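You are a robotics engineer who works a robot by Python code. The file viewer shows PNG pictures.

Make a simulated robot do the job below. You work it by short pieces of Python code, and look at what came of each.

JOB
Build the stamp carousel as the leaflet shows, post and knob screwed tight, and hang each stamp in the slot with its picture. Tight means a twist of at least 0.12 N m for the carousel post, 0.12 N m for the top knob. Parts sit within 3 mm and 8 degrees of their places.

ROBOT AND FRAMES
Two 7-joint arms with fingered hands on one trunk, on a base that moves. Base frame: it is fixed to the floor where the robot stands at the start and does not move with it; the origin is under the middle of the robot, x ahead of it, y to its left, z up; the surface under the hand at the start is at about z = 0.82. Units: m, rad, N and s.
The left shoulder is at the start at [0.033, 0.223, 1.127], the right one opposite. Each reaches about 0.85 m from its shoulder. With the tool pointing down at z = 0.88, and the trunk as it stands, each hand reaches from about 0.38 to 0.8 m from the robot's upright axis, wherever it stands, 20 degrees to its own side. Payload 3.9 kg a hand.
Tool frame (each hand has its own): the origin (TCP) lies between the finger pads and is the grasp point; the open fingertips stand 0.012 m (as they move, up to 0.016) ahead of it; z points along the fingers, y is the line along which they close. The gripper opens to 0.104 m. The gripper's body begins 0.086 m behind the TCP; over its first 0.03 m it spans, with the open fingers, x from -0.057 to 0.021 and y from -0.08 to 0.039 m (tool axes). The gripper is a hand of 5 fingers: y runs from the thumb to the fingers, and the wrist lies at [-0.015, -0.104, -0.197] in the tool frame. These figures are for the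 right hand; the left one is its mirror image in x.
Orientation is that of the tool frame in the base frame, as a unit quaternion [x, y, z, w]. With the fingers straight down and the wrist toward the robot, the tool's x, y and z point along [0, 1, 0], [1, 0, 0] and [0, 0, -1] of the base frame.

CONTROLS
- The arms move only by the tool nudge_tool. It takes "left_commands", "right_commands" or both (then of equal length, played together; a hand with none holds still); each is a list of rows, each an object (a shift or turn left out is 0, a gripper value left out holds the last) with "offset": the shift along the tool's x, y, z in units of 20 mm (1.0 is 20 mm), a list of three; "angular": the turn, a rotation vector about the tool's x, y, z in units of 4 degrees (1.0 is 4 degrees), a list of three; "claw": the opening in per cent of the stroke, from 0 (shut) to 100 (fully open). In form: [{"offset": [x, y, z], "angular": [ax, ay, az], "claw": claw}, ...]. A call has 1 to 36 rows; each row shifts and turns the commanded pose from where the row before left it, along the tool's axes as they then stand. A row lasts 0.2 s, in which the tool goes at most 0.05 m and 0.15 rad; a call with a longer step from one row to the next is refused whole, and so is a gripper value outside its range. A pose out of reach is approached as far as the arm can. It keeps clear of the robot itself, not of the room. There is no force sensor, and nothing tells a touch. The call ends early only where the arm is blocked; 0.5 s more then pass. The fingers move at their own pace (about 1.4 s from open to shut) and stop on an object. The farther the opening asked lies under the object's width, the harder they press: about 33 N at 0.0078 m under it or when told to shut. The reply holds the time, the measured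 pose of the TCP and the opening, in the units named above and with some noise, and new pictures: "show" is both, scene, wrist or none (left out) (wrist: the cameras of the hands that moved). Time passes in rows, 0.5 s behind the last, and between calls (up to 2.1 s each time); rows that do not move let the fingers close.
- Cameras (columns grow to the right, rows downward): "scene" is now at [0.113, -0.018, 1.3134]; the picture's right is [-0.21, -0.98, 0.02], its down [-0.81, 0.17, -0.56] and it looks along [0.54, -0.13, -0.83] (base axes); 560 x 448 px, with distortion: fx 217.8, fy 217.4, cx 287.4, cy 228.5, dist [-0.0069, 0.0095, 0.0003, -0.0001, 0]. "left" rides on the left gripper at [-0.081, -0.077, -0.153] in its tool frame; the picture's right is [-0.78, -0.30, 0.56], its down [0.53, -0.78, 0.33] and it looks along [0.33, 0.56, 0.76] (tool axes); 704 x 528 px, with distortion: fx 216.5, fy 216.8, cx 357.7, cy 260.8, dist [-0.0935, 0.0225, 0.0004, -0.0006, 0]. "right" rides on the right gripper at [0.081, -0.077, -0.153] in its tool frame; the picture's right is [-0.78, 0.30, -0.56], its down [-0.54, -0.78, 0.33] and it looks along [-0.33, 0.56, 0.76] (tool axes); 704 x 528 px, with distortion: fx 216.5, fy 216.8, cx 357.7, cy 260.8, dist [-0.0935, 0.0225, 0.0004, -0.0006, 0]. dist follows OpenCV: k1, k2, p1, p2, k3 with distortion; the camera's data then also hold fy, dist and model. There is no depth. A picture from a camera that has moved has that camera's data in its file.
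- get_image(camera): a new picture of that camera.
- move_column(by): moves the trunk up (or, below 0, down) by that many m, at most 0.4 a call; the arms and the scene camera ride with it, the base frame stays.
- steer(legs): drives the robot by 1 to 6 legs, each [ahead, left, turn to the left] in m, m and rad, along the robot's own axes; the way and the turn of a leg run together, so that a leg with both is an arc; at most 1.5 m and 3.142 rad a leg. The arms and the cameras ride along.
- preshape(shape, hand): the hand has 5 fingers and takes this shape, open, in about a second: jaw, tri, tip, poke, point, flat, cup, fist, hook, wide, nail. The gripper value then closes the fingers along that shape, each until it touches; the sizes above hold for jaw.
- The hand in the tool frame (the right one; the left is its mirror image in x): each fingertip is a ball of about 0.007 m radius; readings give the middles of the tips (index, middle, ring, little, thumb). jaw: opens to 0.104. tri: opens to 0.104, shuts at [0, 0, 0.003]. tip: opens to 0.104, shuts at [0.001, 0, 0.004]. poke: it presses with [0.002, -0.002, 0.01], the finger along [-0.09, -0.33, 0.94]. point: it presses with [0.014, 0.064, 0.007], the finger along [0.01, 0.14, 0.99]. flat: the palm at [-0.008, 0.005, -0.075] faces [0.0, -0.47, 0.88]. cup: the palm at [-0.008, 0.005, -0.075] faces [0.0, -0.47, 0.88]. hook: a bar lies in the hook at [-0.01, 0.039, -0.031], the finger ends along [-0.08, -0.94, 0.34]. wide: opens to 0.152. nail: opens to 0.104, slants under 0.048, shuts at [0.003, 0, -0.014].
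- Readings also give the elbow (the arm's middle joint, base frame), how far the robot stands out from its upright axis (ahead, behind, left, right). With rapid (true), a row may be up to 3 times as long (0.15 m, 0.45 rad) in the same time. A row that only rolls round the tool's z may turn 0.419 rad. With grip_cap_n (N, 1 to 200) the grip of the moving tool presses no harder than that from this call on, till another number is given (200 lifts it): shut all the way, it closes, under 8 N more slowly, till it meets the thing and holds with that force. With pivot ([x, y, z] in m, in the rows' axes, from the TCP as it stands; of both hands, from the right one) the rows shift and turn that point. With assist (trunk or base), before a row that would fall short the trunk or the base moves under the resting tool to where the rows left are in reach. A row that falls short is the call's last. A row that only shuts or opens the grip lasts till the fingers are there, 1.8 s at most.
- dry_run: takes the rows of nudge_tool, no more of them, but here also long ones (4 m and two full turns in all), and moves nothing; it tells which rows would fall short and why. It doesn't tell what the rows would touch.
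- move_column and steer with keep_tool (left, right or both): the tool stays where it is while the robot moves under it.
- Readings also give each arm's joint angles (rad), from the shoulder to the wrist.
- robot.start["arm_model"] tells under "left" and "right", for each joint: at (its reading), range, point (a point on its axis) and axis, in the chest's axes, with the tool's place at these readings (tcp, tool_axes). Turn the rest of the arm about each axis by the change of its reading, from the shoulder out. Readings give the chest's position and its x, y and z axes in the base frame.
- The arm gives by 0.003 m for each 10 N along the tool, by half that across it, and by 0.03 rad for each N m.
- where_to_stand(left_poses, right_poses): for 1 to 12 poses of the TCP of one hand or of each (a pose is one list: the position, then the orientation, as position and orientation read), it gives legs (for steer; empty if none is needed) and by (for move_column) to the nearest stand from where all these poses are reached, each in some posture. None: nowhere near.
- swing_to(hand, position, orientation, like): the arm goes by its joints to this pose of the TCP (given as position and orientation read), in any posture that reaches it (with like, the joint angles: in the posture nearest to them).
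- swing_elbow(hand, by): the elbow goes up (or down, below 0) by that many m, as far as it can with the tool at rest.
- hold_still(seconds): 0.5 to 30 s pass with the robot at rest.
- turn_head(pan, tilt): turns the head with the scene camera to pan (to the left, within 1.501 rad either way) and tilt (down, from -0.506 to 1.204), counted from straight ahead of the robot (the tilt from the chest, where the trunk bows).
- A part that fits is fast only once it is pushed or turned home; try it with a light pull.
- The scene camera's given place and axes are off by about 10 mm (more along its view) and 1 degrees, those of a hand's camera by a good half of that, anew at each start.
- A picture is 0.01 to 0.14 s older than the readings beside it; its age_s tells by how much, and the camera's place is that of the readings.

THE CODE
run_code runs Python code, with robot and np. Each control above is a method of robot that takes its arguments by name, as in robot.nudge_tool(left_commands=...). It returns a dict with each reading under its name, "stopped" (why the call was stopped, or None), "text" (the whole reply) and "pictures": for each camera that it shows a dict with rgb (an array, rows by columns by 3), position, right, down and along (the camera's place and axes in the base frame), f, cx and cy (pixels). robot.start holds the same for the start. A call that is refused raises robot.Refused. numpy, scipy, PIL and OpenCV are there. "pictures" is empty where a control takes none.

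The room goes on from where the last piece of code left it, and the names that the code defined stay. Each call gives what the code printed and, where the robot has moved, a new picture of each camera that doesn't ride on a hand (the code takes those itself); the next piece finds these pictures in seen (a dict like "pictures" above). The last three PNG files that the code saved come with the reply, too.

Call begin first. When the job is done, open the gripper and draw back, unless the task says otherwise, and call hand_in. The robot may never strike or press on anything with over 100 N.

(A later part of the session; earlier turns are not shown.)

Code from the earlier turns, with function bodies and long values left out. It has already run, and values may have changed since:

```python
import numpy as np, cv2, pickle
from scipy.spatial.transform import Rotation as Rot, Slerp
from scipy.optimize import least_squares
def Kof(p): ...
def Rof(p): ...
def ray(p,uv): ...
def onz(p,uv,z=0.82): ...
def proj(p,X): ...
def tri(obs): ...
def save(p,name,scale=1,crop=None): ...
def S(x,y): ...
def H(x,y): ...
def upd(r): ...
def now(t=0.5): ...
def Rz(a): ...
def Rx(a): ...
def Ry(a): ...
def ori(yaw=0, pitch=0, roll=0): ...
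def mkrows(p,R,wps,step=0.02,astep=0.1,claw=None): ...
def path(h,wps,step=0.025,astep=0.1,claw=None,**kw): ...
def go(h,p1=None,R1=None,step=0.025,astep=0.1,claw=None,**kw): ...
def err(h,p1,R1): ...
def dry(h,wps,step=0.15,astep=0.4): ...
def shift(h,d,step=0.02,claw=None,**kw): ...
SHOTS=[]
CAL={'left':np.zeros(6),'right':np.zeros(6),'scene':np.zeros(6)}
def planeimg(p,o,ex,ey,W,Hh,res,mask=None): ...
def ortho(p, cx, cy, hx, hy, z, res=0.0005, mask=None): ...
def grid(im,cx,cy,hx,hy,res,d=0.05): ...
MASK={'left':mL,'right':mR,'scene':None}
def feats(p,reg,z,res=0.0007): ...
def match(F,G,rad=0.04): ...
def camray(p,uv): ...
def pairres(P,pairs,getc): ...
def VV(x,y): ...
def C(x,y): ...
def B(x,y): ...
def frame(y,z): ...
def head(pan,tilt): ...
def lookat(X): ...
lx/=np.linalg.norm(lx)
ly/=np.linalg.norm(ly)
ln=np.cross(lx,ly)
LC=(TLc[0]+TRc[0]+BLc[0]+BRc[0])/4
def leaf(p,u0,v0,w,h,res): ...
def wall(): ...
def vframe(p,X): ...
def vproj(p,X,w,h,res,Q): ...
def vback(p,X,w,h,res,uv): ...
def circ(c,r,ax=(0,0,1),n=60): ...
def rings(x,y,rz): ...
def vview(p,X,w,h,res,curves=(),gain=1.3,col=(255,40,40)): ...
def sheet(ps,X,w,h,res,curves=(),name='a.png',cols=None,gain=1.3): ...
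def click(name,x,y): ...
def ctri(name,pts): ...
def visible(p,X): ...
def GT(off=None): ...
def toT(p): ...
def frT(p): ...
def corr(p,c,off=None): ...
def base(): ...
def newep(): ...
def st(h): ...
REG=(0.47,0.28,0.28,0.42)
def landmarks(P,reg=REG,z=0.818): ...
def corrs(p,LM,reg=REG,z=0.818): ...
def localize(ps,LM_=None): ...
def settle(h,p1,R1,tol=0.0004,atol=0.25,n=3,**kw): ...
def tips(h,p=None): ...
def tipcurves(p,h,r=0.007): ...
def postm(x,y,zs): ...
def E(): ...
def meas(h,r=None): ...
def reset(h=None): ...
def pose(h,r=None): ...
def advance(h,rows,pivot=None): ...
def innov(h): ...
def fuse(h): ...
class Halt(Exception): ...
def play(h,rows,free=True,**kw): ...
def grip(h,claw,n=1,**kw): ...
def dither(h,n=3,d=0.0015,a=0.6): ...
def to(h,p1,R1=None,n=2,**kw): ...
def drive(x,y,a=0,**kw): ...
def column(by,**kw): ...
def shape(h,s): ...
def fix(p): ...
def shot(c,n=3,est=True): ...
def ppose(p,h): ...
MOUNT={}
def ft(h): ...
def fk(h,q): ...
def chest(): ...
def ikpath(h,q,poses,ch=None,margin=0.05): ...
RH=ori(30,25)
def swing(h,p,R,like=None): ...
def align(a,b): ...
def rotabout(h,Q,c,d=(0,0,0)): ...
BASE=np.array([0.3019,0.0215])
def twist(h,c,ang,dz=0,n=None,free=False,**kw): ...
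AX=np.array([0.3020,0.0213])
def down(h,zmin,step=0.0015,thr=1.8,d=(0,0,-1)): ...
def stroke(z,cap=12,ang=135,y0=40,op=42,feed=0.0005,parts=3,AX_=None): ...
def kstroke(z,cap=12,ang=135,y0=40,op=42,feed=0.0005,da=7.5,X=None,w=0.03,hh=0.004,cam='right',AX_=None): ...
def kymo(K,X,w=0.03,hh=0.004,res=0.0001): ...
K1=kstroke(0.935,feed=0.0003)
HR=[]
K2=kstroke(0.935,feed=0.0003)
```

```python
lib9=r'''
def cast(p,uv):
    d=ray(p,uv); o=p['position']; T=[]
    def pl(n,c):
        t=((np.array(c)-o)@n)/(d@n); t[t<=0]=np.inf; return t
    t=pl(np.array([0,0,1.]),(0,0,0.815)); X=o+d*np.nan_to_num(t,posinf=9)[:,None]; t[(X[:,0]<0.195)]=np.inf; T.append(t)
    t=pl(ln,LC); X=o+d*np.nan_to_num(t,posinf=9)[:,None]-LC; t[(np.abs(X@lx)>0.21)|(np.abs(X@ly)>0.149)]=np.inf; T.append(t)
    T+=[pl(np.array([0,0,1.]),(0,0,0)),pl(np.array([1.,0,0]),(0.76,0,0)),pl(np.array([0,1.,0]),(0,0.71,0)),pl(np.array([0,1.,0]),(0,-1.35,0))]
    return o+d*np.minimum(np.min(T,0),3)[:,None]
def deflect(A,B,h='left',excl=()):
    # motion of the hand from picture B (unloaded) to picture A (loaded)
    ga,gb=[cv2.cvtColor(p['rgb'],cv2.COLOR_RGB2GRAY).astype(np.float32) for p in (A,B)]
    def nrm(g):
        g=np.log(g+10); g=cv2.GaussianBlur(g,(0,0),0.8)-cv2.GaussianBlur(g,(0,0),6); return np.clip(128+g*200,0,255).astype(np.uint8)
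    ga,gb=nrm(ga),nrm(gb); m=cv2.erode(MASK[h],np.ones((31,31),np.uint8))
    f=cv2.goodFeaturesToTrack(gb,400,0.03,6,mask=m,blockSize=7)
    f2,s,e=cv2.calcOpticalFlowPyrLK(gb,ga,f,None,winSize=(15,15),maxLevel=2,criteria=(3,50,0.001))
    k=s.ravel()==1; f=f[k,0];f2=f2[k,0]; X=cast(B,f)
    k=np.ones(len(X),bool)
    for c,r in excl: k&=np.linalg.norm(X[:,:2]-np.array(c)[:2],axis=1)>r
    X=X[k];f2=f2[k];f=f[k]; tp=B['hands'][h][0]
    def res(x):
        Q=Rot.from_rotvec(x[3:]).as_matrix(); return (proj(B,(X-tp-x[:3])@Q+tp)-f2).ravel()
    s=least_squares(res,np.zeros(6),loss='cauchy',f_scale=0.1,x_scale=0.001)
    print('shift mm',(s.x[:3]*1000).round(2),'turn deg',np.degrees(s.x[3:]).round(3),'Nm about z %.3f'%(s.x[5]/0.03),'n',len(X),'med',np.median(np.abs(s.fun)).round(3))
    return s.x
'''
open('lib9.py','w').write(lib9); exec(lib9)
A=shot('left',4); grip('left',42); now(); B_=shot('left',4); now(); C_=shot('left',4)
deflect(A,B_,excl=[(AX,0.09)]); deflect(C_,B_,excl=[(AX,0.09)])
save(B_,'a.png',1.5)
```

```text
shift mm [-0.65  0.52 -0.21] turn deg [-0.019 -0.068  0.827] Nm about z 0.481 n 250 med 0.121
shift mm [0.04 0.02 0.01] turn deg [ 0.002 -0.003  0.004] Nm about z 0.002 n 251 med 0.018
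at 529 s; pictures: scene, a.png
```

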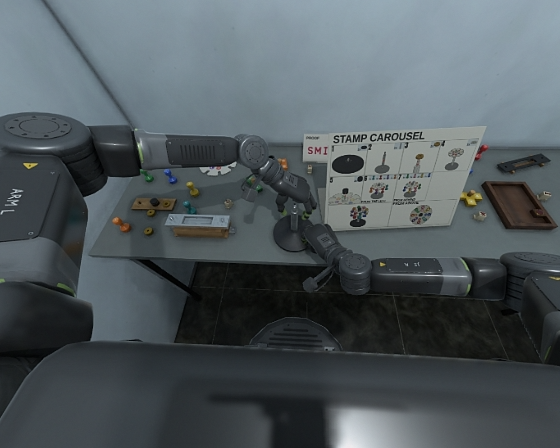

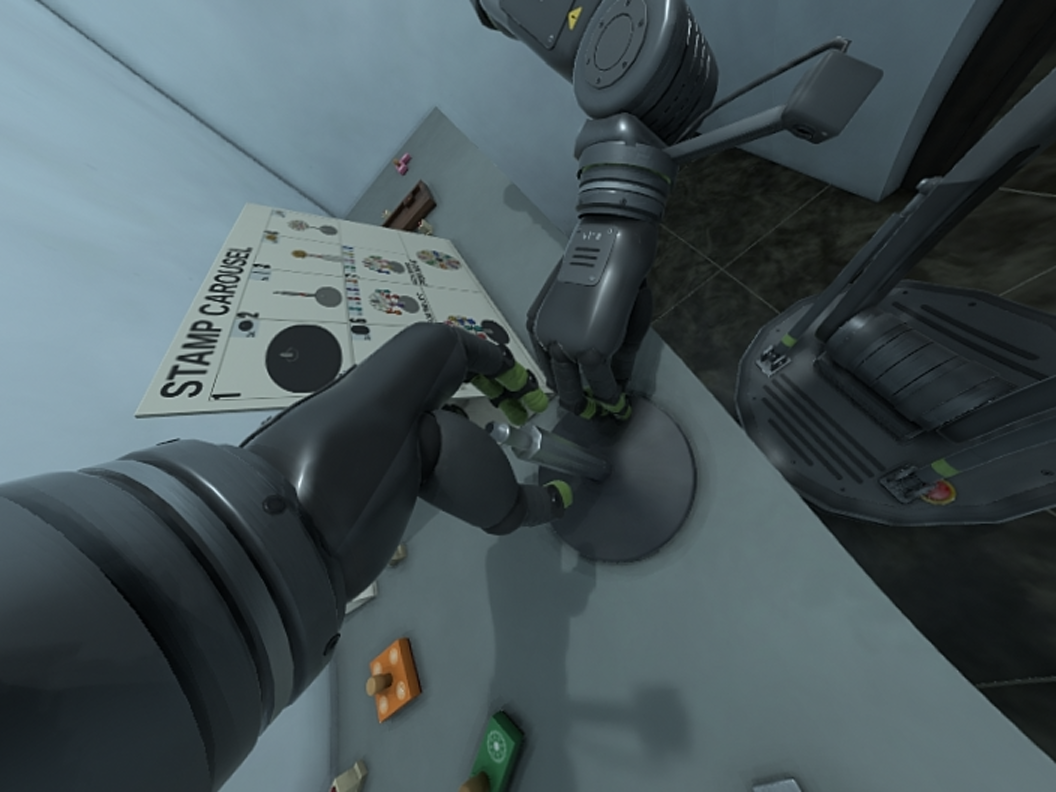

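```python
def torquetest(z,y0,cap,steps,op=42,ax=None,watch='right'):
    ax=AX if ax is None else ax
    grip('left',op,grip_cap_n=cap)
    y=np.degrees(np.arctan2(pose('left')[1][1,1],pose('left')[1][0,1]))
    twist('left',ax,y0+6-y,free=True); to('left',np.r_[ax,z],ori(y0+6),n=1); twist('left',ax,-6); now()
    ref=[shot('left',2)]
    for s in steps: twist('left',ax,-s); now(); ref.append(shot('left',2))
    twist('left',ax,sum(steps)+6); twist('left',ax,-6); now()
    K=[shot(watch,2)]; print('free',end=' '); deflect(shot('left',2),ref[0],excl=[(ax,0.09)])
    grip('left',0,grip_cap_n=cap); now(); print('grip',end=' '); deflect(shot('left',2),ref[0],excl=[(ax,0.09)]); K.append(shot(watch,2)); KL=[]
    for i,s in enumerate(steps):
        twist('left',ax,-s); now(); KL.append(shot('left',2)); print(-sum(steps[:i+1]),end=' '); deflect(KL[-1],ref[i+1],excl=[(ax,0.09)]); K.append(shot(watch,2))
    ft('left'); grip('left',op); now(); print('open',end=' '); deflect(shot('left',2),ref[-1],excl=[(ax,0.09)]); K.append(shot(watch,2))
    return K,KL
K,KL=torquetest(0.935,-20,12,[4,4,4,4,4,4])
save(kymo(K,np.r_[BASE,0.885],hh=0.01),'a.png',2)
```

```text
free shift mm [ 0.73  0.47 -0.57] turn deg [0.361 0.389 0.064] Nm about z 0.037 n 273 med 0.064
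grip shift mm [ 0.17 -0.01 -0.81] turn deg [0.368 0.449 0.076] Nm about z 0.044 n 274 med 0.066
-4 shift mm [ 0.05  0.24 -0.8 ] turn deg [ 0.329  0.264 -0.037] Nm about z -0.022 n 297 med 0.049
-8 shift mm [ 0.4   0.36 -0.91] turn deg [0.189 0.21  0.033] Nm about z 0.019 n 283 med 0.048
-12 shift mm [ 0.05 -0.15 -0.67] turn deg [0.254 0.153 0.257] Nm about z 0.150 n 287 med 0.052
-16 shift mm [-0.14 -0.27 -0.55] turn deg [0.236 0.104 0.146] Nm about z 0.085 n 265 med 0.042
-20 shift mm [-1.3  -1.    0.09] turn deg [0.142 0.117 0.019] Nm about z 0.011 n 265 med 0.055
-24 shift mm [-0.5  -0.7  -0.26] turn deg [0.066 0.135 0.229] Nm about z 0.133 n 274 med 0.061
0.0108 [[-9.6, 11.2, 3.7], [8.5, 11.4, 3.2], [-0.4, -16.4, 2.7]] (array([-1. , -0.6, -1.2]), array([ 0.16, -0.03,  0.55]))
open shift mm [0.56 0.06 0.01] turn deg [0.149 0.082 0.012] Nm about z 0.007 n 273 med 0.04
at 558 s; pictures: scene, a.png
```

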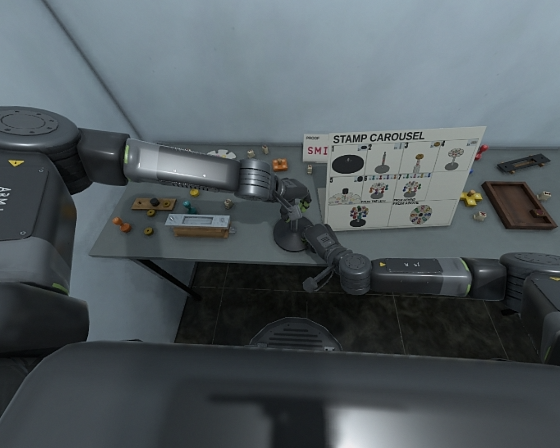

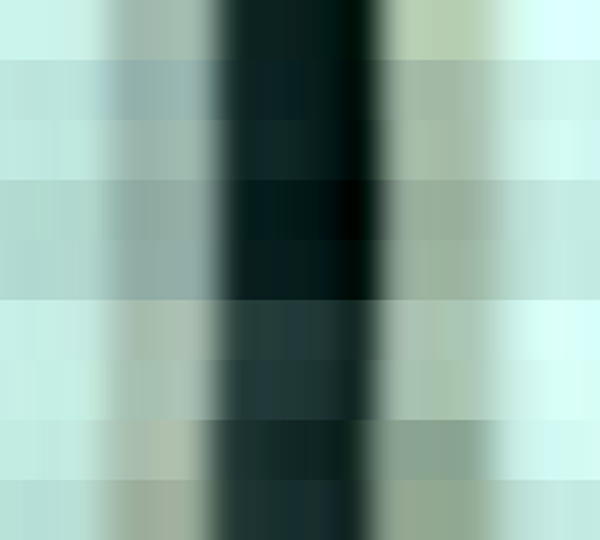

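```python
K,KL=torquetest(0.935,-10,26,[5]*8)
save(kymo(K,np.r_[BASE,0.885],hh=0.01),'a.png',2); ft('right')
```

```text
free shift mm [ 0.33  0.46 -0.29] turn deg [-0.196 -0.031 -0.073] Nm about z -0.042 n 250 med 0.052
grip shift mm [-0.06 -0.07 -0.5 ] turn deg [-0.228 -0.055 -0.034] Nm about z -0.020 n 250 med 0.045
-5 shift mm [0.67 1.68 0.06] turn deg [-0.107 -0.165  0.331] Nm about z 0.193 n 280 med 0.064
-10 shift mm [ 0.08  1.57 -0.16] turn deg [-0.024 -0.021 -0.023] Nm about z -0.014 n 276 med 0.057
-15 shift mm [-3.28 -6.21 -0.32] turn deg [-0.404  0.541 -0.413] Nm about z -0.240 n 270 med 0.135
-20 shift mm [-2.72 -3.99  0.38] turn deg [-0.318  0.273 -0.695] Nm about z -0.404 n 284 med 0.086
-25 shift mm [ 0.83 -5.71  0.96] turn deg [-0.738 -0.089 -0.293] Nm about z -0.170 n 263 med 0.093
-30 shift mm [ 0.32 -5.19  1.47] turn deg [-0.565 -0.086 -0.327] Nm about z -0.190 n 259 med 0.08
-35 shift mm [ 0.05 -5.33  1.48] turn deg [-0.303 -0.207 -0.357] Nm about z -0.208 n 261 med 0.099
-40 shift mm [ 0.15 -5.71  0.94] turn deg [-0.093 -0.234 -0.4  ] Nm about z -0.233 n 284 med 0.12
0.0 [[-10.4, 6.2, 5.3], [7.2, 5.9, 2.5], [-8.3, -1.2, -0.4]] (array([ 0.4, -4.5,  1.2]), array([-0.4 , -0.23, -0.35]))
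open shift mm [-0.5  -0.89 -0.24] turn deg [ 0.237  0.151 -0.038] Nm about z -0.022 n 287 med 0.053
0.0 [[6.9, 4.7, 4.3], [-11.3, 8.8, 5.2], [-3.2, 4.5, 0.1]] (array([0.7, 2.8, 3.5]), array([ 0.16, -0.14,  0.11]))
at 590 s; pictures: scene, a.png
```

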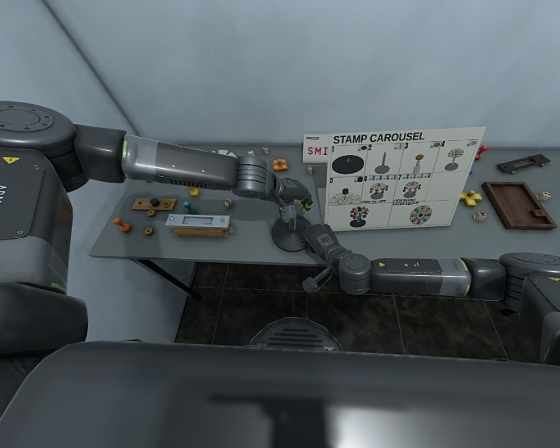

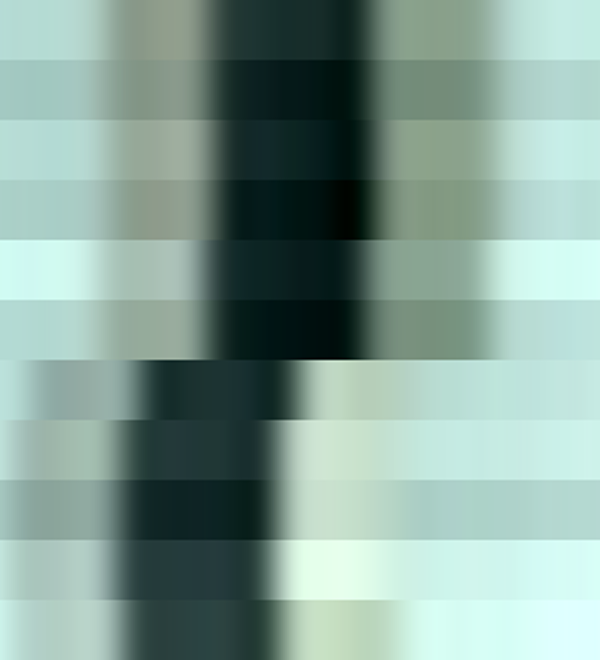

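```python
go('right',(0.255,-0.025,0.87),RH); reset('right'); go('right',(0.235,-0.05,0.885),RH)
grip('left',55); shift('left',(0,0,0.075),step=0.01)
cal2=[]
for p_,o_ in [((0.36,0.16,1.02),(0,0,0)),((0.42,0.22,0.95),(-30,0,0)),((0.40,0.22,0.95),(-70,0,0)),((0.37,0.22,0.97),(-110,0,0)),((0.36,0.20,0.97),(-140,0,0)),((0.42,0.18,0.96),(-80,20,0)),((0.42,0.26,0.98),(-60,-15,-15)),((0.50,0.20,0.93),(-20,20,10)),((0.52,0.25,0.92),(10,0,0)),((0.50,0.26,0.94),(50,0,0)),((0.48,0.30,0.96),(30,25,0)),((0.46,0.34,0.97),(0,-15,20)),((0.46,0.30,0.96),(-10,10,-25))]:
    t=dry('left',[(p_,ori(*o_))])
    if not t.startswith('every'): print(p_,o_,t[:100]); continue
    to('left',p_,ori(*o_),n=3); cal2.append(shot('left',2)); print(wall(),end=' ')
ims=[c['rgb'] for c in cal2]
while len(ims)<16: ims.append(ims[0]*0)
save(np.vstack([np.hstack(ims[i*4:i*4+4]) for i in range(4)]),'a.png',0.55)
```

```text
0.507 0.529 0.52 0.486 0.437 0.495 0.467 0.498 0.458 0.427 0.505 0.49 0.552
at 683 s; pictures: scene, a.png
```

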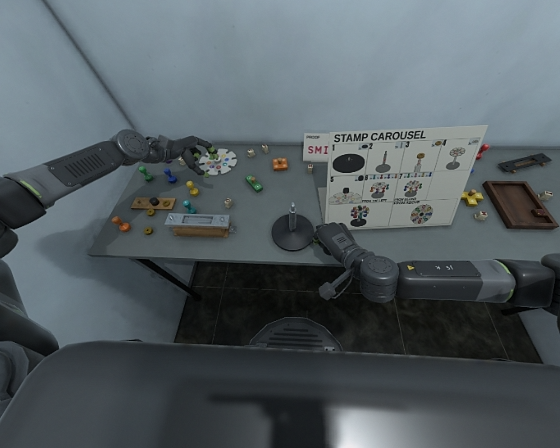

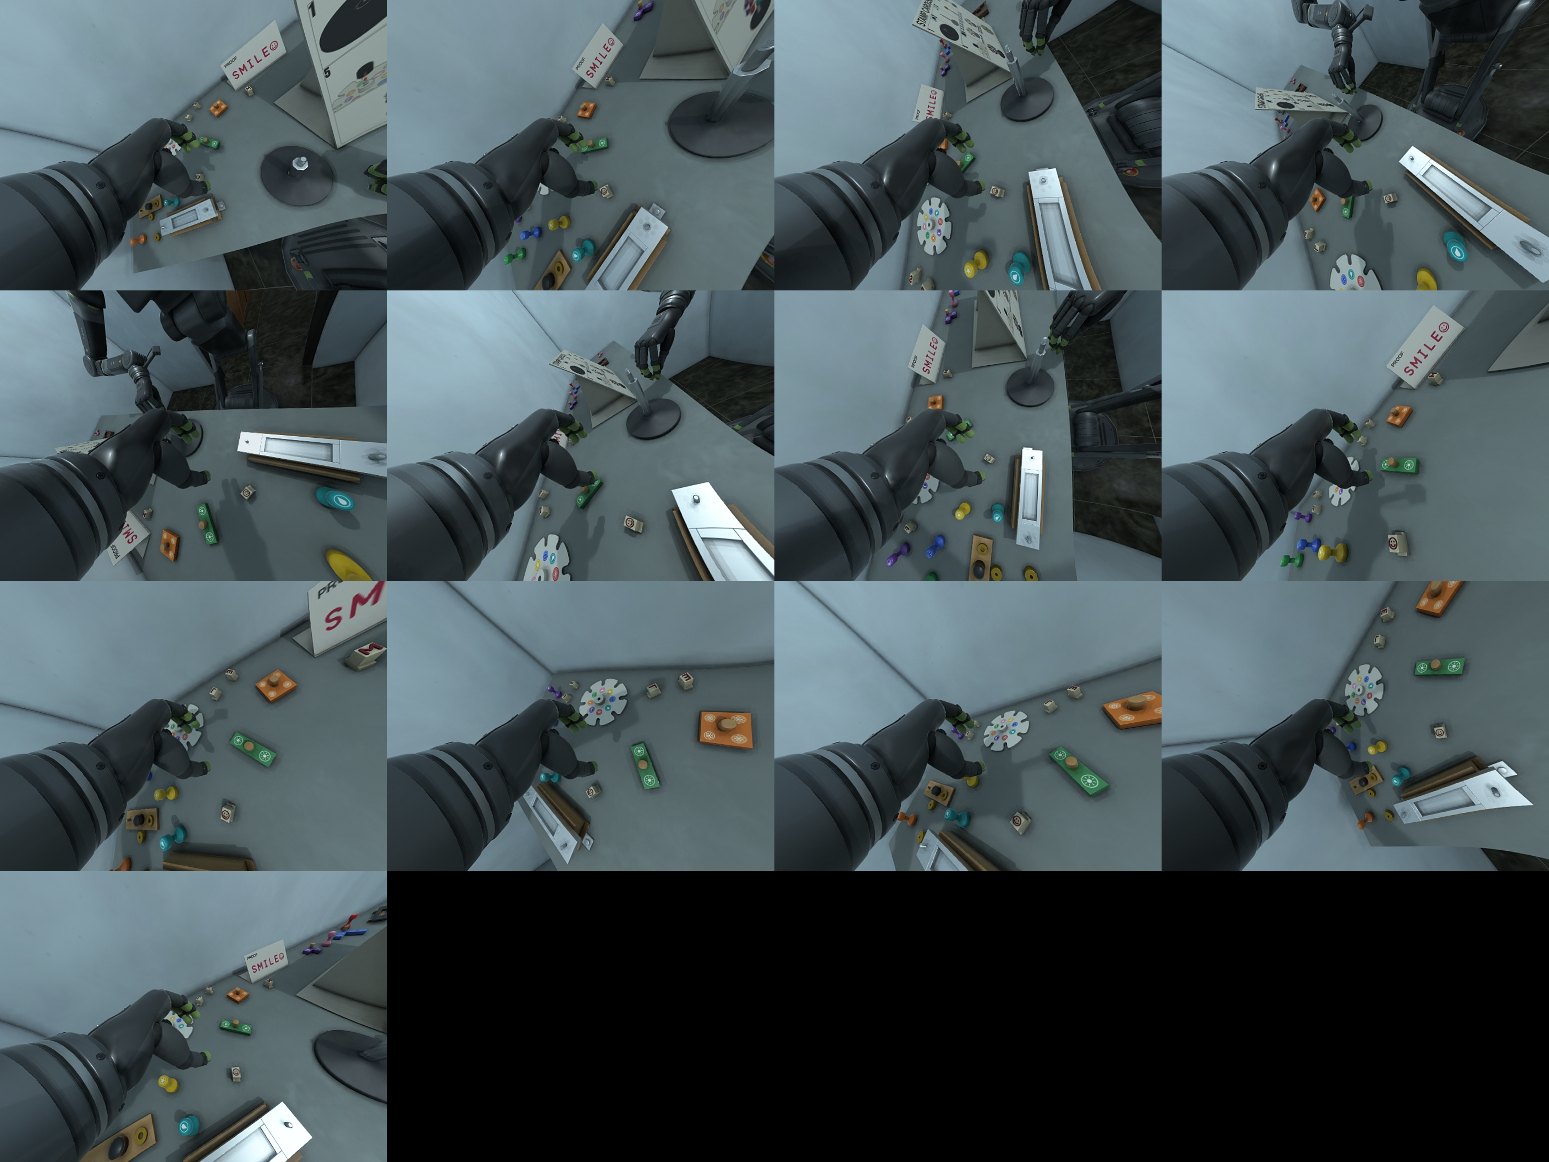

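```python
def camof(p,c,e=None):
    if 'tcp' in p:
        pp,R=p['tcp']; m,Rm=MOUNT[p['cam']]
        if e is not None: pp=pp+e[:3]; R=Rot.from_rotvec(e[3:]).as_matrix()@R
        Rc=R@Rm; return pp+R@m+Rc@c[:3],Rc@Rot.from_rotvec(c[3:6]).as_matrix()
    q=corr(p,c); o,R=q['position'],Rof(q)
    if e is not None: o=o+e[:3]; R=Rot.from_rotvec(e[3:]).as_matrix()@R
    return o,R
def ba(P,reg=REG,zs=(0.818,0.868),cams=('left',)):
    pairs=[]
    for z in zs:
        F=[feats(p,reg,z) for p in P]
        for i in range(len(F)):
            for j in range(i+1,len(F)):
                m=match(F[i],F[j],0.012)
                if len(m)>2: pairs.append((i,j,camray(P[i],F[i]['uv'][m[:,0]]),camray(P[j],F[j]['uv'][m[:,1]])))
    I=np.concatenate([[q[0]]*len(q[2]) for q in pairs]);J=np.concatenate([[q[1]]*len(q[2]) for q in pairs]);Aa=np.concatenate([q[2] for q in pairs]);Bb=np.concatenate([q[3] for q in pairs])
    nc=6*len(cams); sig=np.array([[0.0005]*3+[0.002]*3 if 'tcp' in p else [0.0012]*3+[0.003]*3 for p in P]).ravel()
    def res(x):
        C=[camof(p,x[6*cams.index(p['cam']):][:6] if p['cam'] in cams else CAL[p['cam']],x[nc+6*i:nc+6*i+6]) for i,p in enumerate(P)]
        O=np.array([c[0] for c in C]);RR=np.array([c[1] for c in C])
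        d1=np.einsum('nij,nj->ni',RR[I],Aa);d2=np.einsum('nij,nj->ni',RR[J],Bb);t=O[J]-O[I]
        n=np.cross(d1,d2);nn=np.linalg.norm(n,axis=1)
        s1=np.einsum('ij,ij->i',np.cross(t,d2),n)/nn**2; s2=np.einsum('ij,ij->i',np.cross(t,d1),n)/nn**2
        r=np.einsum('ij,ij->i',n,t)/nn/np.sqrt(s1**2+s2**2)*217/0.25
        r=np.sign(r)*np.sqrt(np.log1p(r*r))
        return np.r_[r,x[nc:]/sig]
    s=least_squares(res,np.r_[np.concatenate([CAL[c] for c in cams]),np.zeros(6*len(P))],x_scale=0.001)
    print(len(I),'med',np.median(np.abs(s.fun[:len(I)]))*.25); print(s.x[:nc]); print(np.sqrt(np.diag(np.linalg.inv(s.jac.T@s.jac)))[:nc]); print((s.x[nc:].reshape(-1,6)*1000).round(1))
    return s.x
x=ba(cal2); print(CAL['left'])
old=CAL['left'].copy(); CAL['left']=x[:6].copy()
for p in SHOTS: fix(p)
sheet([SHOTS[i] for i in (93,94,95)],np.r_[AX,0.955],0.04,0.06,0.00008,postm(*AX,0.950)+tipcurves(SHOTS[95],'left'),gain=1.6,name='b.png')
```

```text
2849 med 0.10967892415675418
[-0.0032  0.0026 -0.0045 -0.0025  0.0096 -0.0028]
[0.0004 0.0004 0.0005 0.0011 0.001  0.0014]
[[ 0.8 -0.3  0.3 -1.3 -1.6 -0.9]
 [-0.  -0.3  0.6 -2.1 -0.8 -0.5]
 [-0.   0.3  0.4  1.1 -0.1  0.4]
 [-0.3 -0.8 -0.1 -3.6 -1.2 -1. ]
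 [-0.2  0.1 -0.3  0.9 -0.7 -1.1]
 [ 0.   0.1 -0.4  1.6 -0.1  1.1]
 [ 0.4  1.   0.5  2.5 -0.9  4.4]
 [-0.1  0.  -0.5  0.2  2.3  0.3]
 [-0.4  0.  -0.3  2.2  1.9 -0.7]
 [-0.2  0.1 -0.1  2.6 -1.7 -3.1]
 [ 0.1 -0.2 -0.  -1.5 -0.4  2.1]
 [-0.4  0.1 -0.3 -2.9 -1.6 -0.7]
 [ 0.2 -0.1  0.2  0.2  2.3 -2. ]]
[-0.0038  0.0012 -0.0029 -0.0035  0.0132 -0.0002]
at 683 s; pictures: b.png
```

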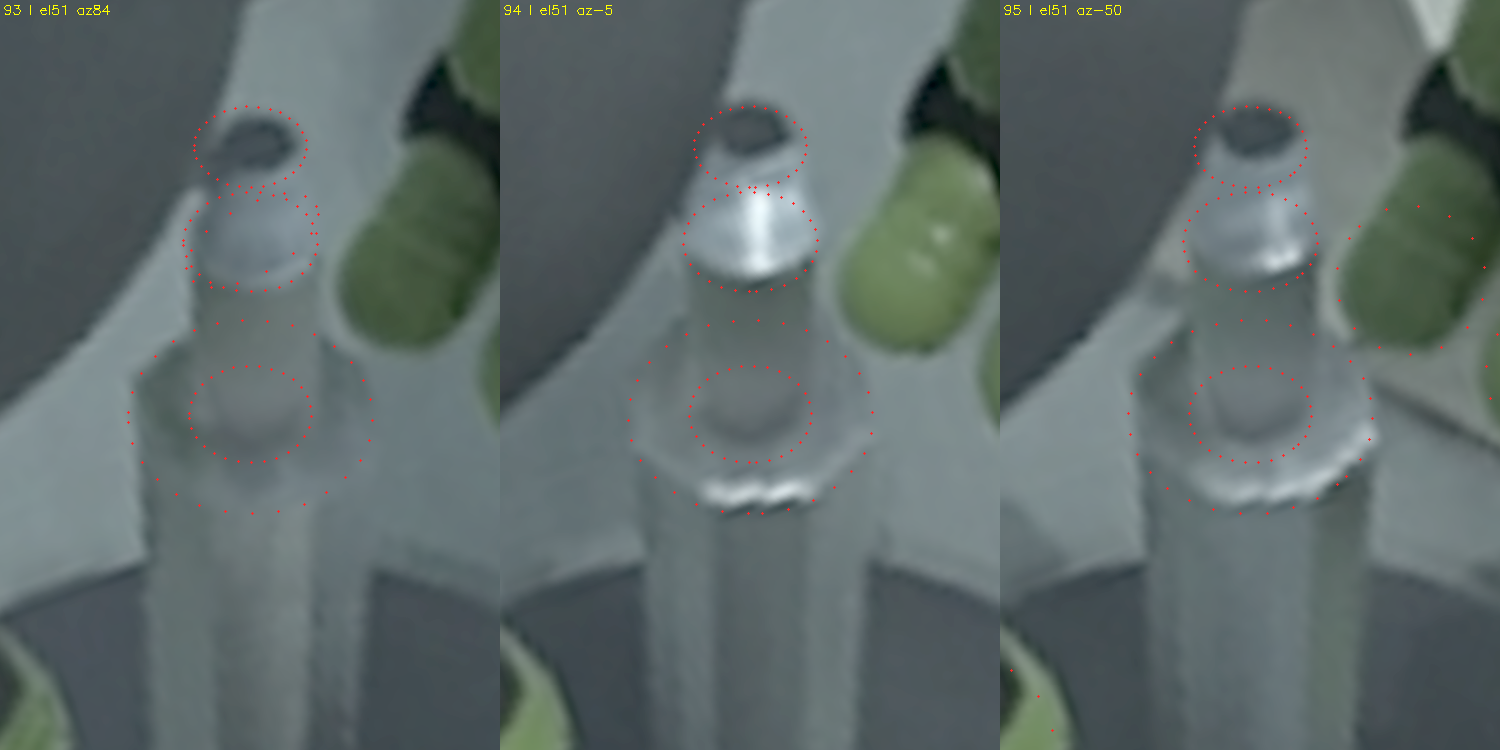

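```python
ps=[cal2[i] for i in (0,2,5,6,3)]
sheet(ps,(0.302,0.026,0.96),0.04,0.07,0.00012,postm(0.302,0.026,0.947),gain=1.5,name='a.png')
go('left',(0.36,0.16,1.03),ori(0),claw=50); to('left',(0.302,0.026,1.005),ori(0),n=2); g=[shot('left')]
to('left',(0.302,0.026,1.005),ori(-80),n=2); g.append(shot('left'))
sheet(g,(0.302,0.026,0.96),0.04,0.06,0.00008,postm(0.302,0.026,0.947),gain=1.5,name='b.png')
```

```text
at 697 s; pictures: scene, a.png, b.png
```

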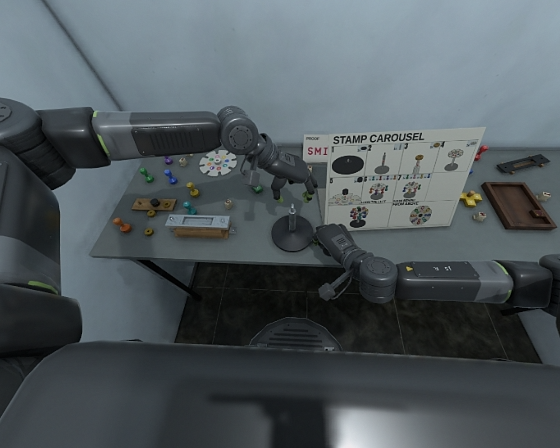

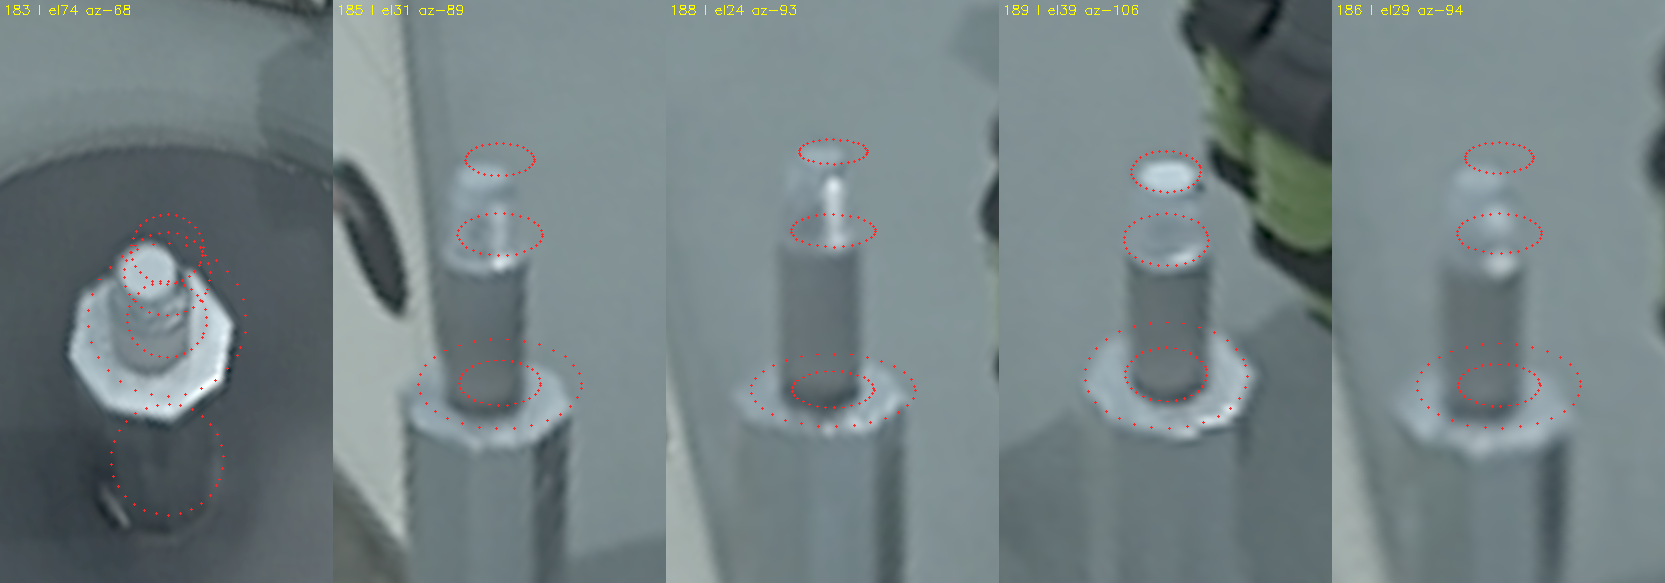

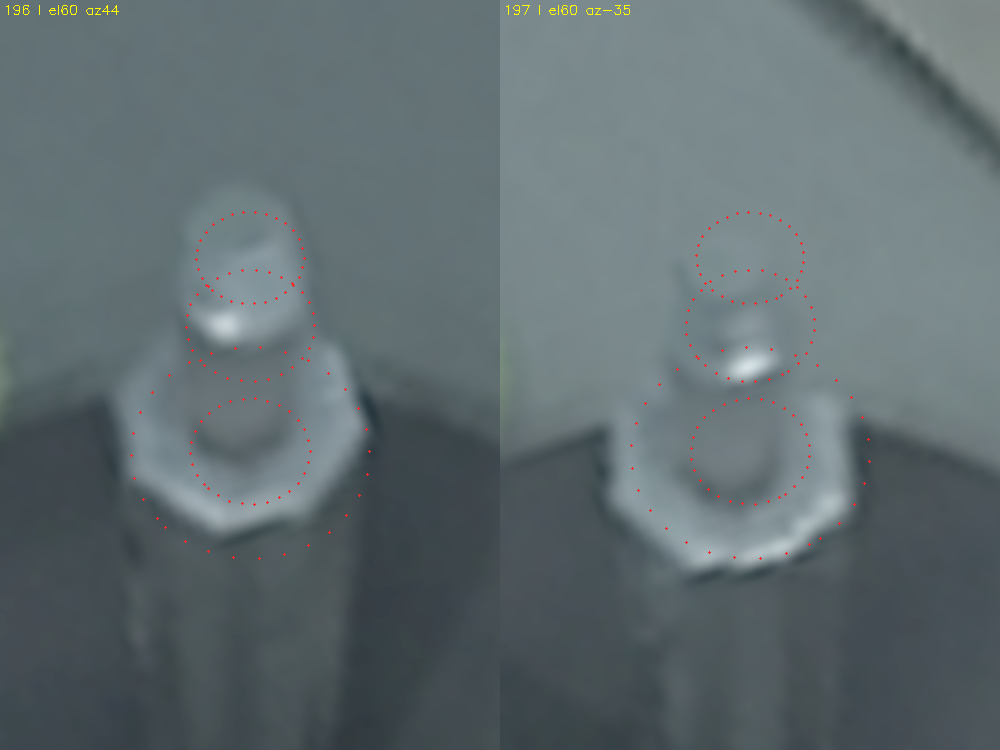

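```python
Xs,e=tri([click('a.png',*q) for q in [(152,343),(486,402),(818,402),(1167,383),(1483,408)]]+[click('b.png',*q) for q in [(240,418),(730,460)]]); print(Xs,e)
AX=Xs[:2].copy(); ZSH=Xs[2]
go('left',np.r_[AX,1.0],ori(0)); to('left',np.r_[AX,0.934],ori(0),n=2,step=0.012)
g=[shot('right',2)]
grip('left',28); grip('left',0,grip_cap_n=12); ft('left')
shift('left',(0,0,0.007),step=0.002,free=False); ft('left'); g.append(shot('right',2))
sheet(g,np.r_[AX,0.86],0.17,0.17,0.00025,gain=1.5,name='a.png')
```

```text
[0.3033 0.0287 0.9464] [1.24, 0.59, 0.62, 1.47, 0.84, 0.55, 1.14]
0.0112 [[-8.7, 11.2, 5.9], [9.7, 12.1, 4.1], [-0.3, -16.2, 2.7]] (array([-0.5,  0.1, -1.5]), array([-0.23, -0.12, -0.17]))
0.0092 [[-10.6, 12.5, 4.7], [7.6, 11.1, 4.2], [-0.3, -16.2, 2.7]] (array([ 0.9,  1.6, -3.3]), array([-0.09,  0.07, -0.08]))
at 709 s; pictures: scene, a.png
```

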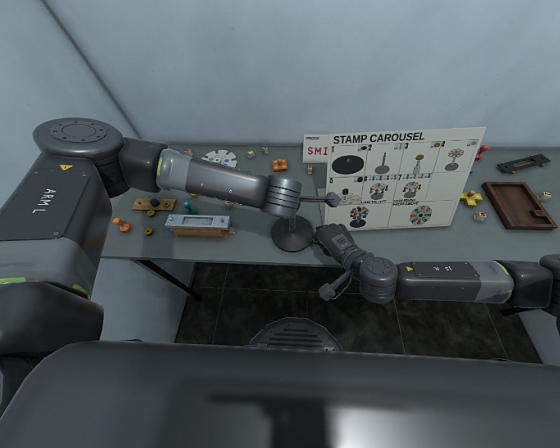

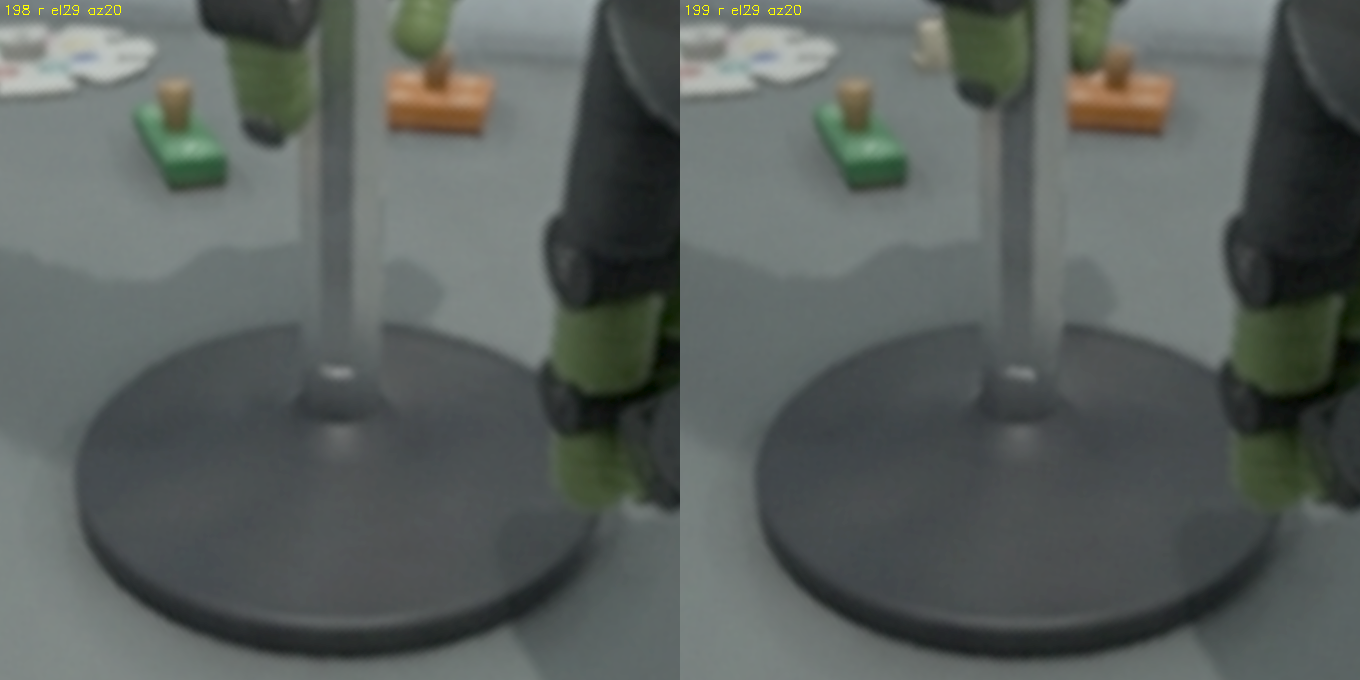

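```python
shift('left',(0,0,0.003),step=0.003,free=False); A=shot('left',1); ft('left')
grip('left',42); now(); B_=shot('left',2); deflect(A,B_,excl=[(AX,0.09)])
for cap in (12,20):
    go('left',np.r_[AX,0.925],ori(0),free=True); grip('left',26); grip('left',0,grip_cap_n=cap)
    shift('left',(0,0,0.012),step=0.004,free=False); A=shot('left',1); ft('left'); g.append(shot('right',1))
    shift('left',(0,0,-0.0),free=False)
    A2=shot('left',1)
    # only let go when the base is on the table
    sheet(g[-2:],np.r_[AX,0.86],0.17,0.17,0.00025,gain=1.5,name='a.png')
    if cap==12:
        grip('left',42); now(); B_=shot('left',2); deflect(A,B_,excl=[(AX,0.09)]); deflect(A2,B_,excl=[(AX,0.09)])
    else: deflect(A,B_,excl=[(AX,0.09)])
```

```text
0.0091 [[-10.6, 12.5, 4.7], [7.6, 11.1, 4.2], [-0.3, -16.2, 2.7]] (array([ 0.1,  0.4, -3.4]), array([-0.09,  0.07,  0.08]))
shift mm [ 0.11  0.7  -3.8 ] turn deg [0.043 0.035 0.044] Nm about z 0.026 n 194 med 0.068
0.0126 [[-9.9, 14.4, 4.0], [7.9, 11.2, 2.5], [-0.1, -14.3, 2.6]] (array([-0.6,  2.6, -4. ]), array([-0.07,  0.07, -0.07]))
shift mm [-0.75  0.83 -4.46] turn deg [ 0.133  0.074 -0.027] Nm about z -0.016 n 216 med 0.074
shift mm [-0.73  0.89 -3.49] turn deg [ 0.081  0.098 -0.026] Nm about z -0.015 n 218 med 0.059
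0.0103 [[-9.8, 15.4, 4.5], [10.5, 5.1, 2.4], [0.4, -12.7, 2.6]] (array([-0.1,  0.4,  0.1]), array([-0.09,  0.07, -0.08]))
shift mm [-0.36 -0.69 -0.1 ] turn deg [ 0.051  0.023 -0.032] Nm about z -0.018 n 219 med 0.032
at 724 s; pictures: scene, a.png
```

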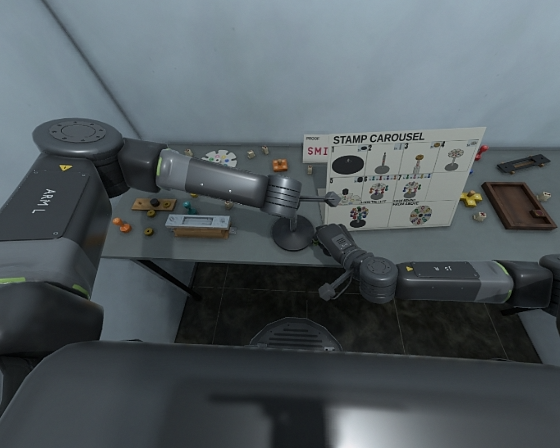

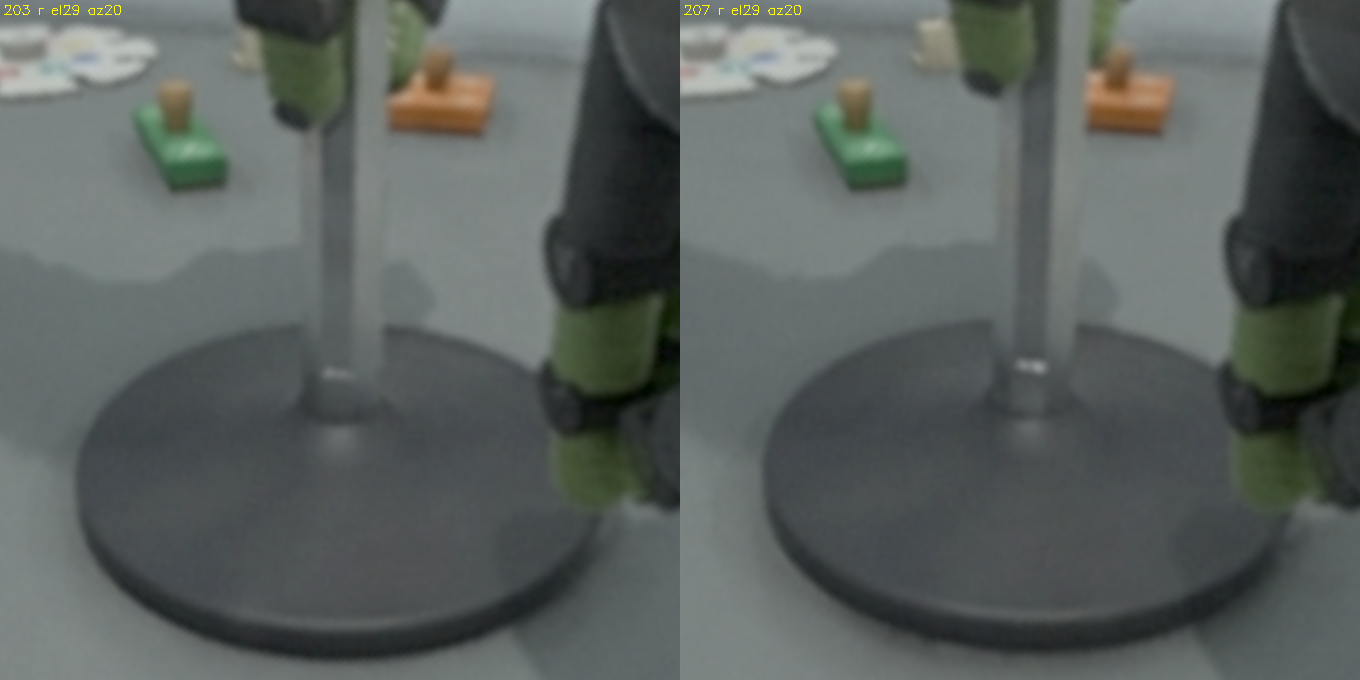

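```python
p,R=pose('left'); d=np.array([0.3348-0.3033,0.0552-0.0275,0])
path('left',[(p+[0,0,0.001],R),(p+d+[0,0,0.001],R),(p+d+[0,0,-0.005],R)],step=0.008,free=False); ft('left')
g=[shot('right',1)]
go('left',p+d+[0,0,-0.008],R,free=False); ft('left')
grip('left',45); g.append(shot('right',1))
AX=np.array([0.3348,0.0552]); to('left',np.r_[AX,0.945],ori(0),n=2); gl=[shot('left')]
to('left',np.r_[AX,0.945],ori(-80),n=2); gl.append(shot('left'))
sheet(g,np.r_[AX,0.86],0.17,0.17,0.00025,gain=1.5,name='a.png')
sheet(gl,np.r_[AX,0.955],0.04,0.06,0.00008,postm(*AX,ZSH),gain=1.5,name='b.png')
```

```text
0.0002 [[-9.7, 6.7, 5.0], [9.1, -1.0, 1.4], [-2.1, -3.5, 1.4]] (array([-0. ,  0.7, -0.4]), array([-0.16, -0.03, -0.08]))
0.0002 [[-9.7, 6.7, 5.0], [7.6, -2.7, 0.9], [-3.0, 1.7, 0.4]] (array([-0.5,  2.6, -0.1]), array([-0.09,  0.07, -0.08]))
at 739 s; pictures: scene, a.png, b.png
```

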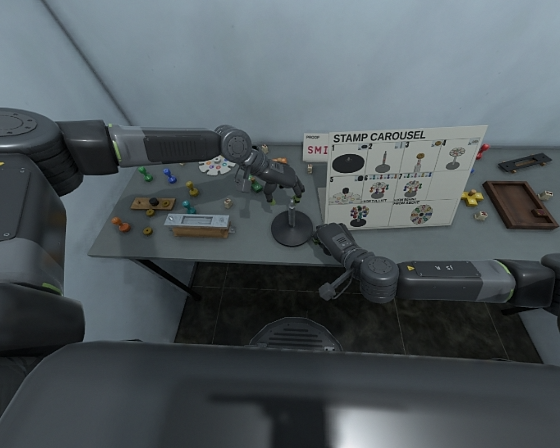

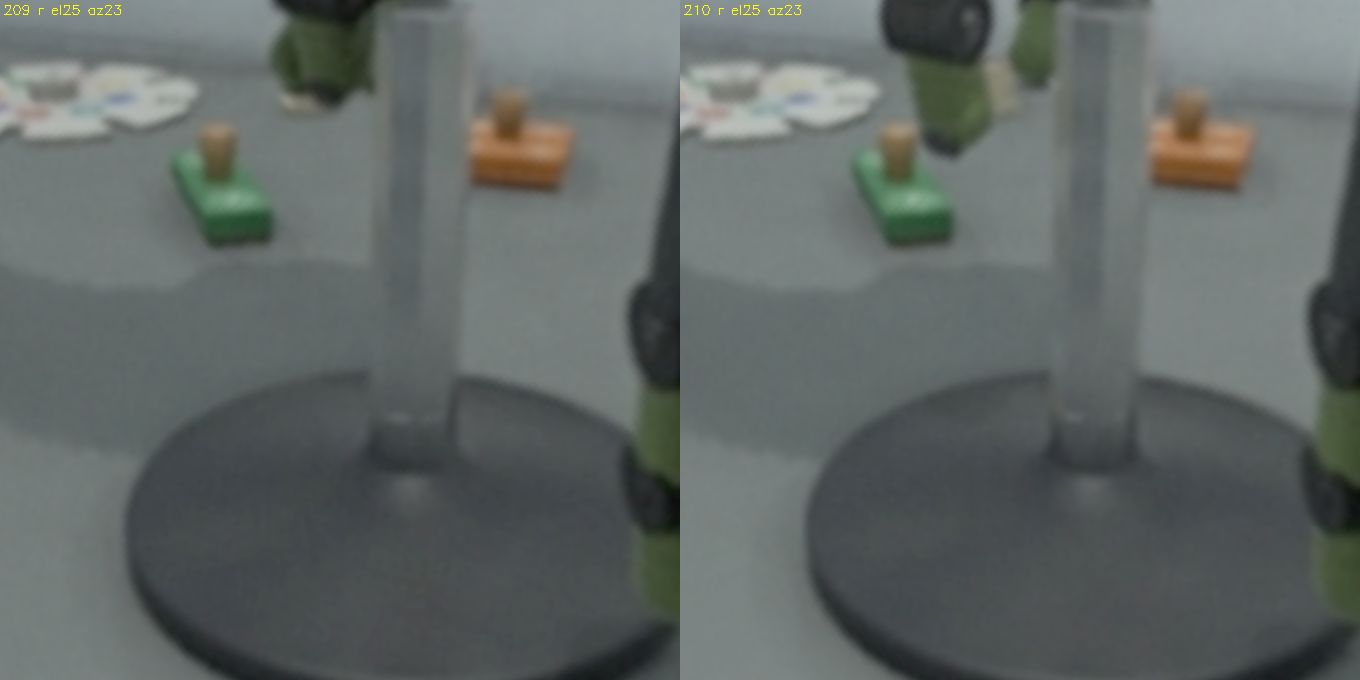

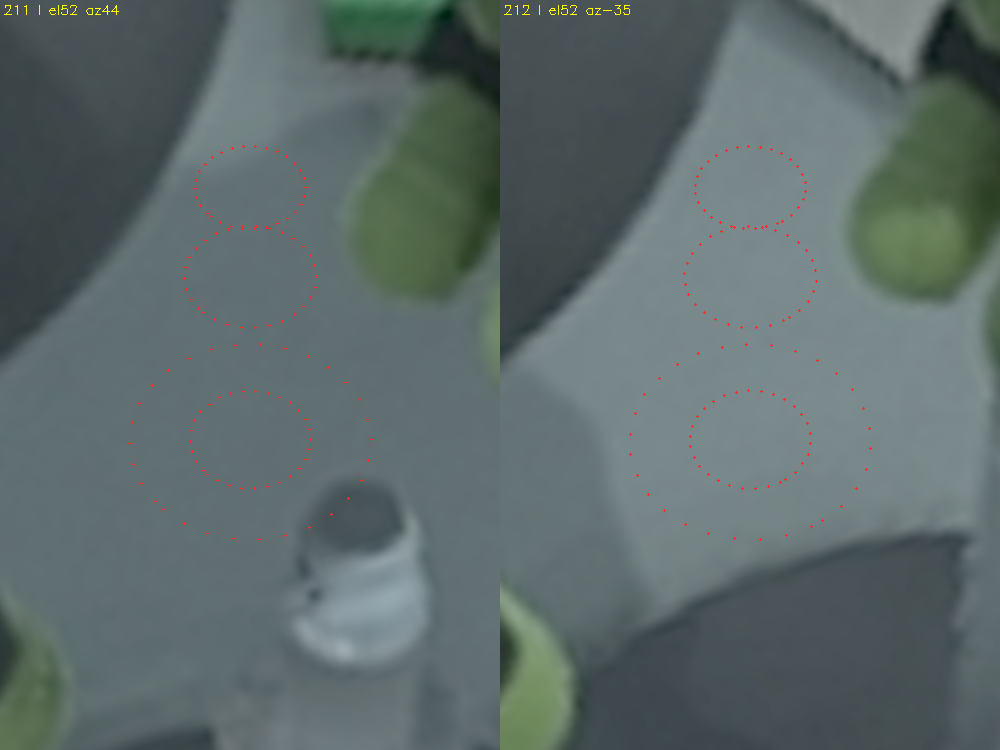

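```python
ft('left'); shift('left',(0,0,0.065),step=0.01)
to('left',(0.32,0.028,1.005),ori(-80),n=2); gl=[shot('left')]
to('left',(0.32,0.028,1.005),ori(0),n=2); gl.append(shot('left')); b=shot('right')
sheet(gl+[b],(0.32,0.028,0.95),0.06,0.08,0.00012,postm(0.32,0.028,ZSH),gain=1.5,name='b.png')
```

```text
0.0472 [[-8.9, 30.2, 4.4], [8.5, 30.6, 4.0], [0.4, -30.4, 3.4]] (array([ 1.2, -1.5,  0.8]), array([ 0.06, -0.22,  0.1 ]))
at 752 s; pictures: scene, b.png
```

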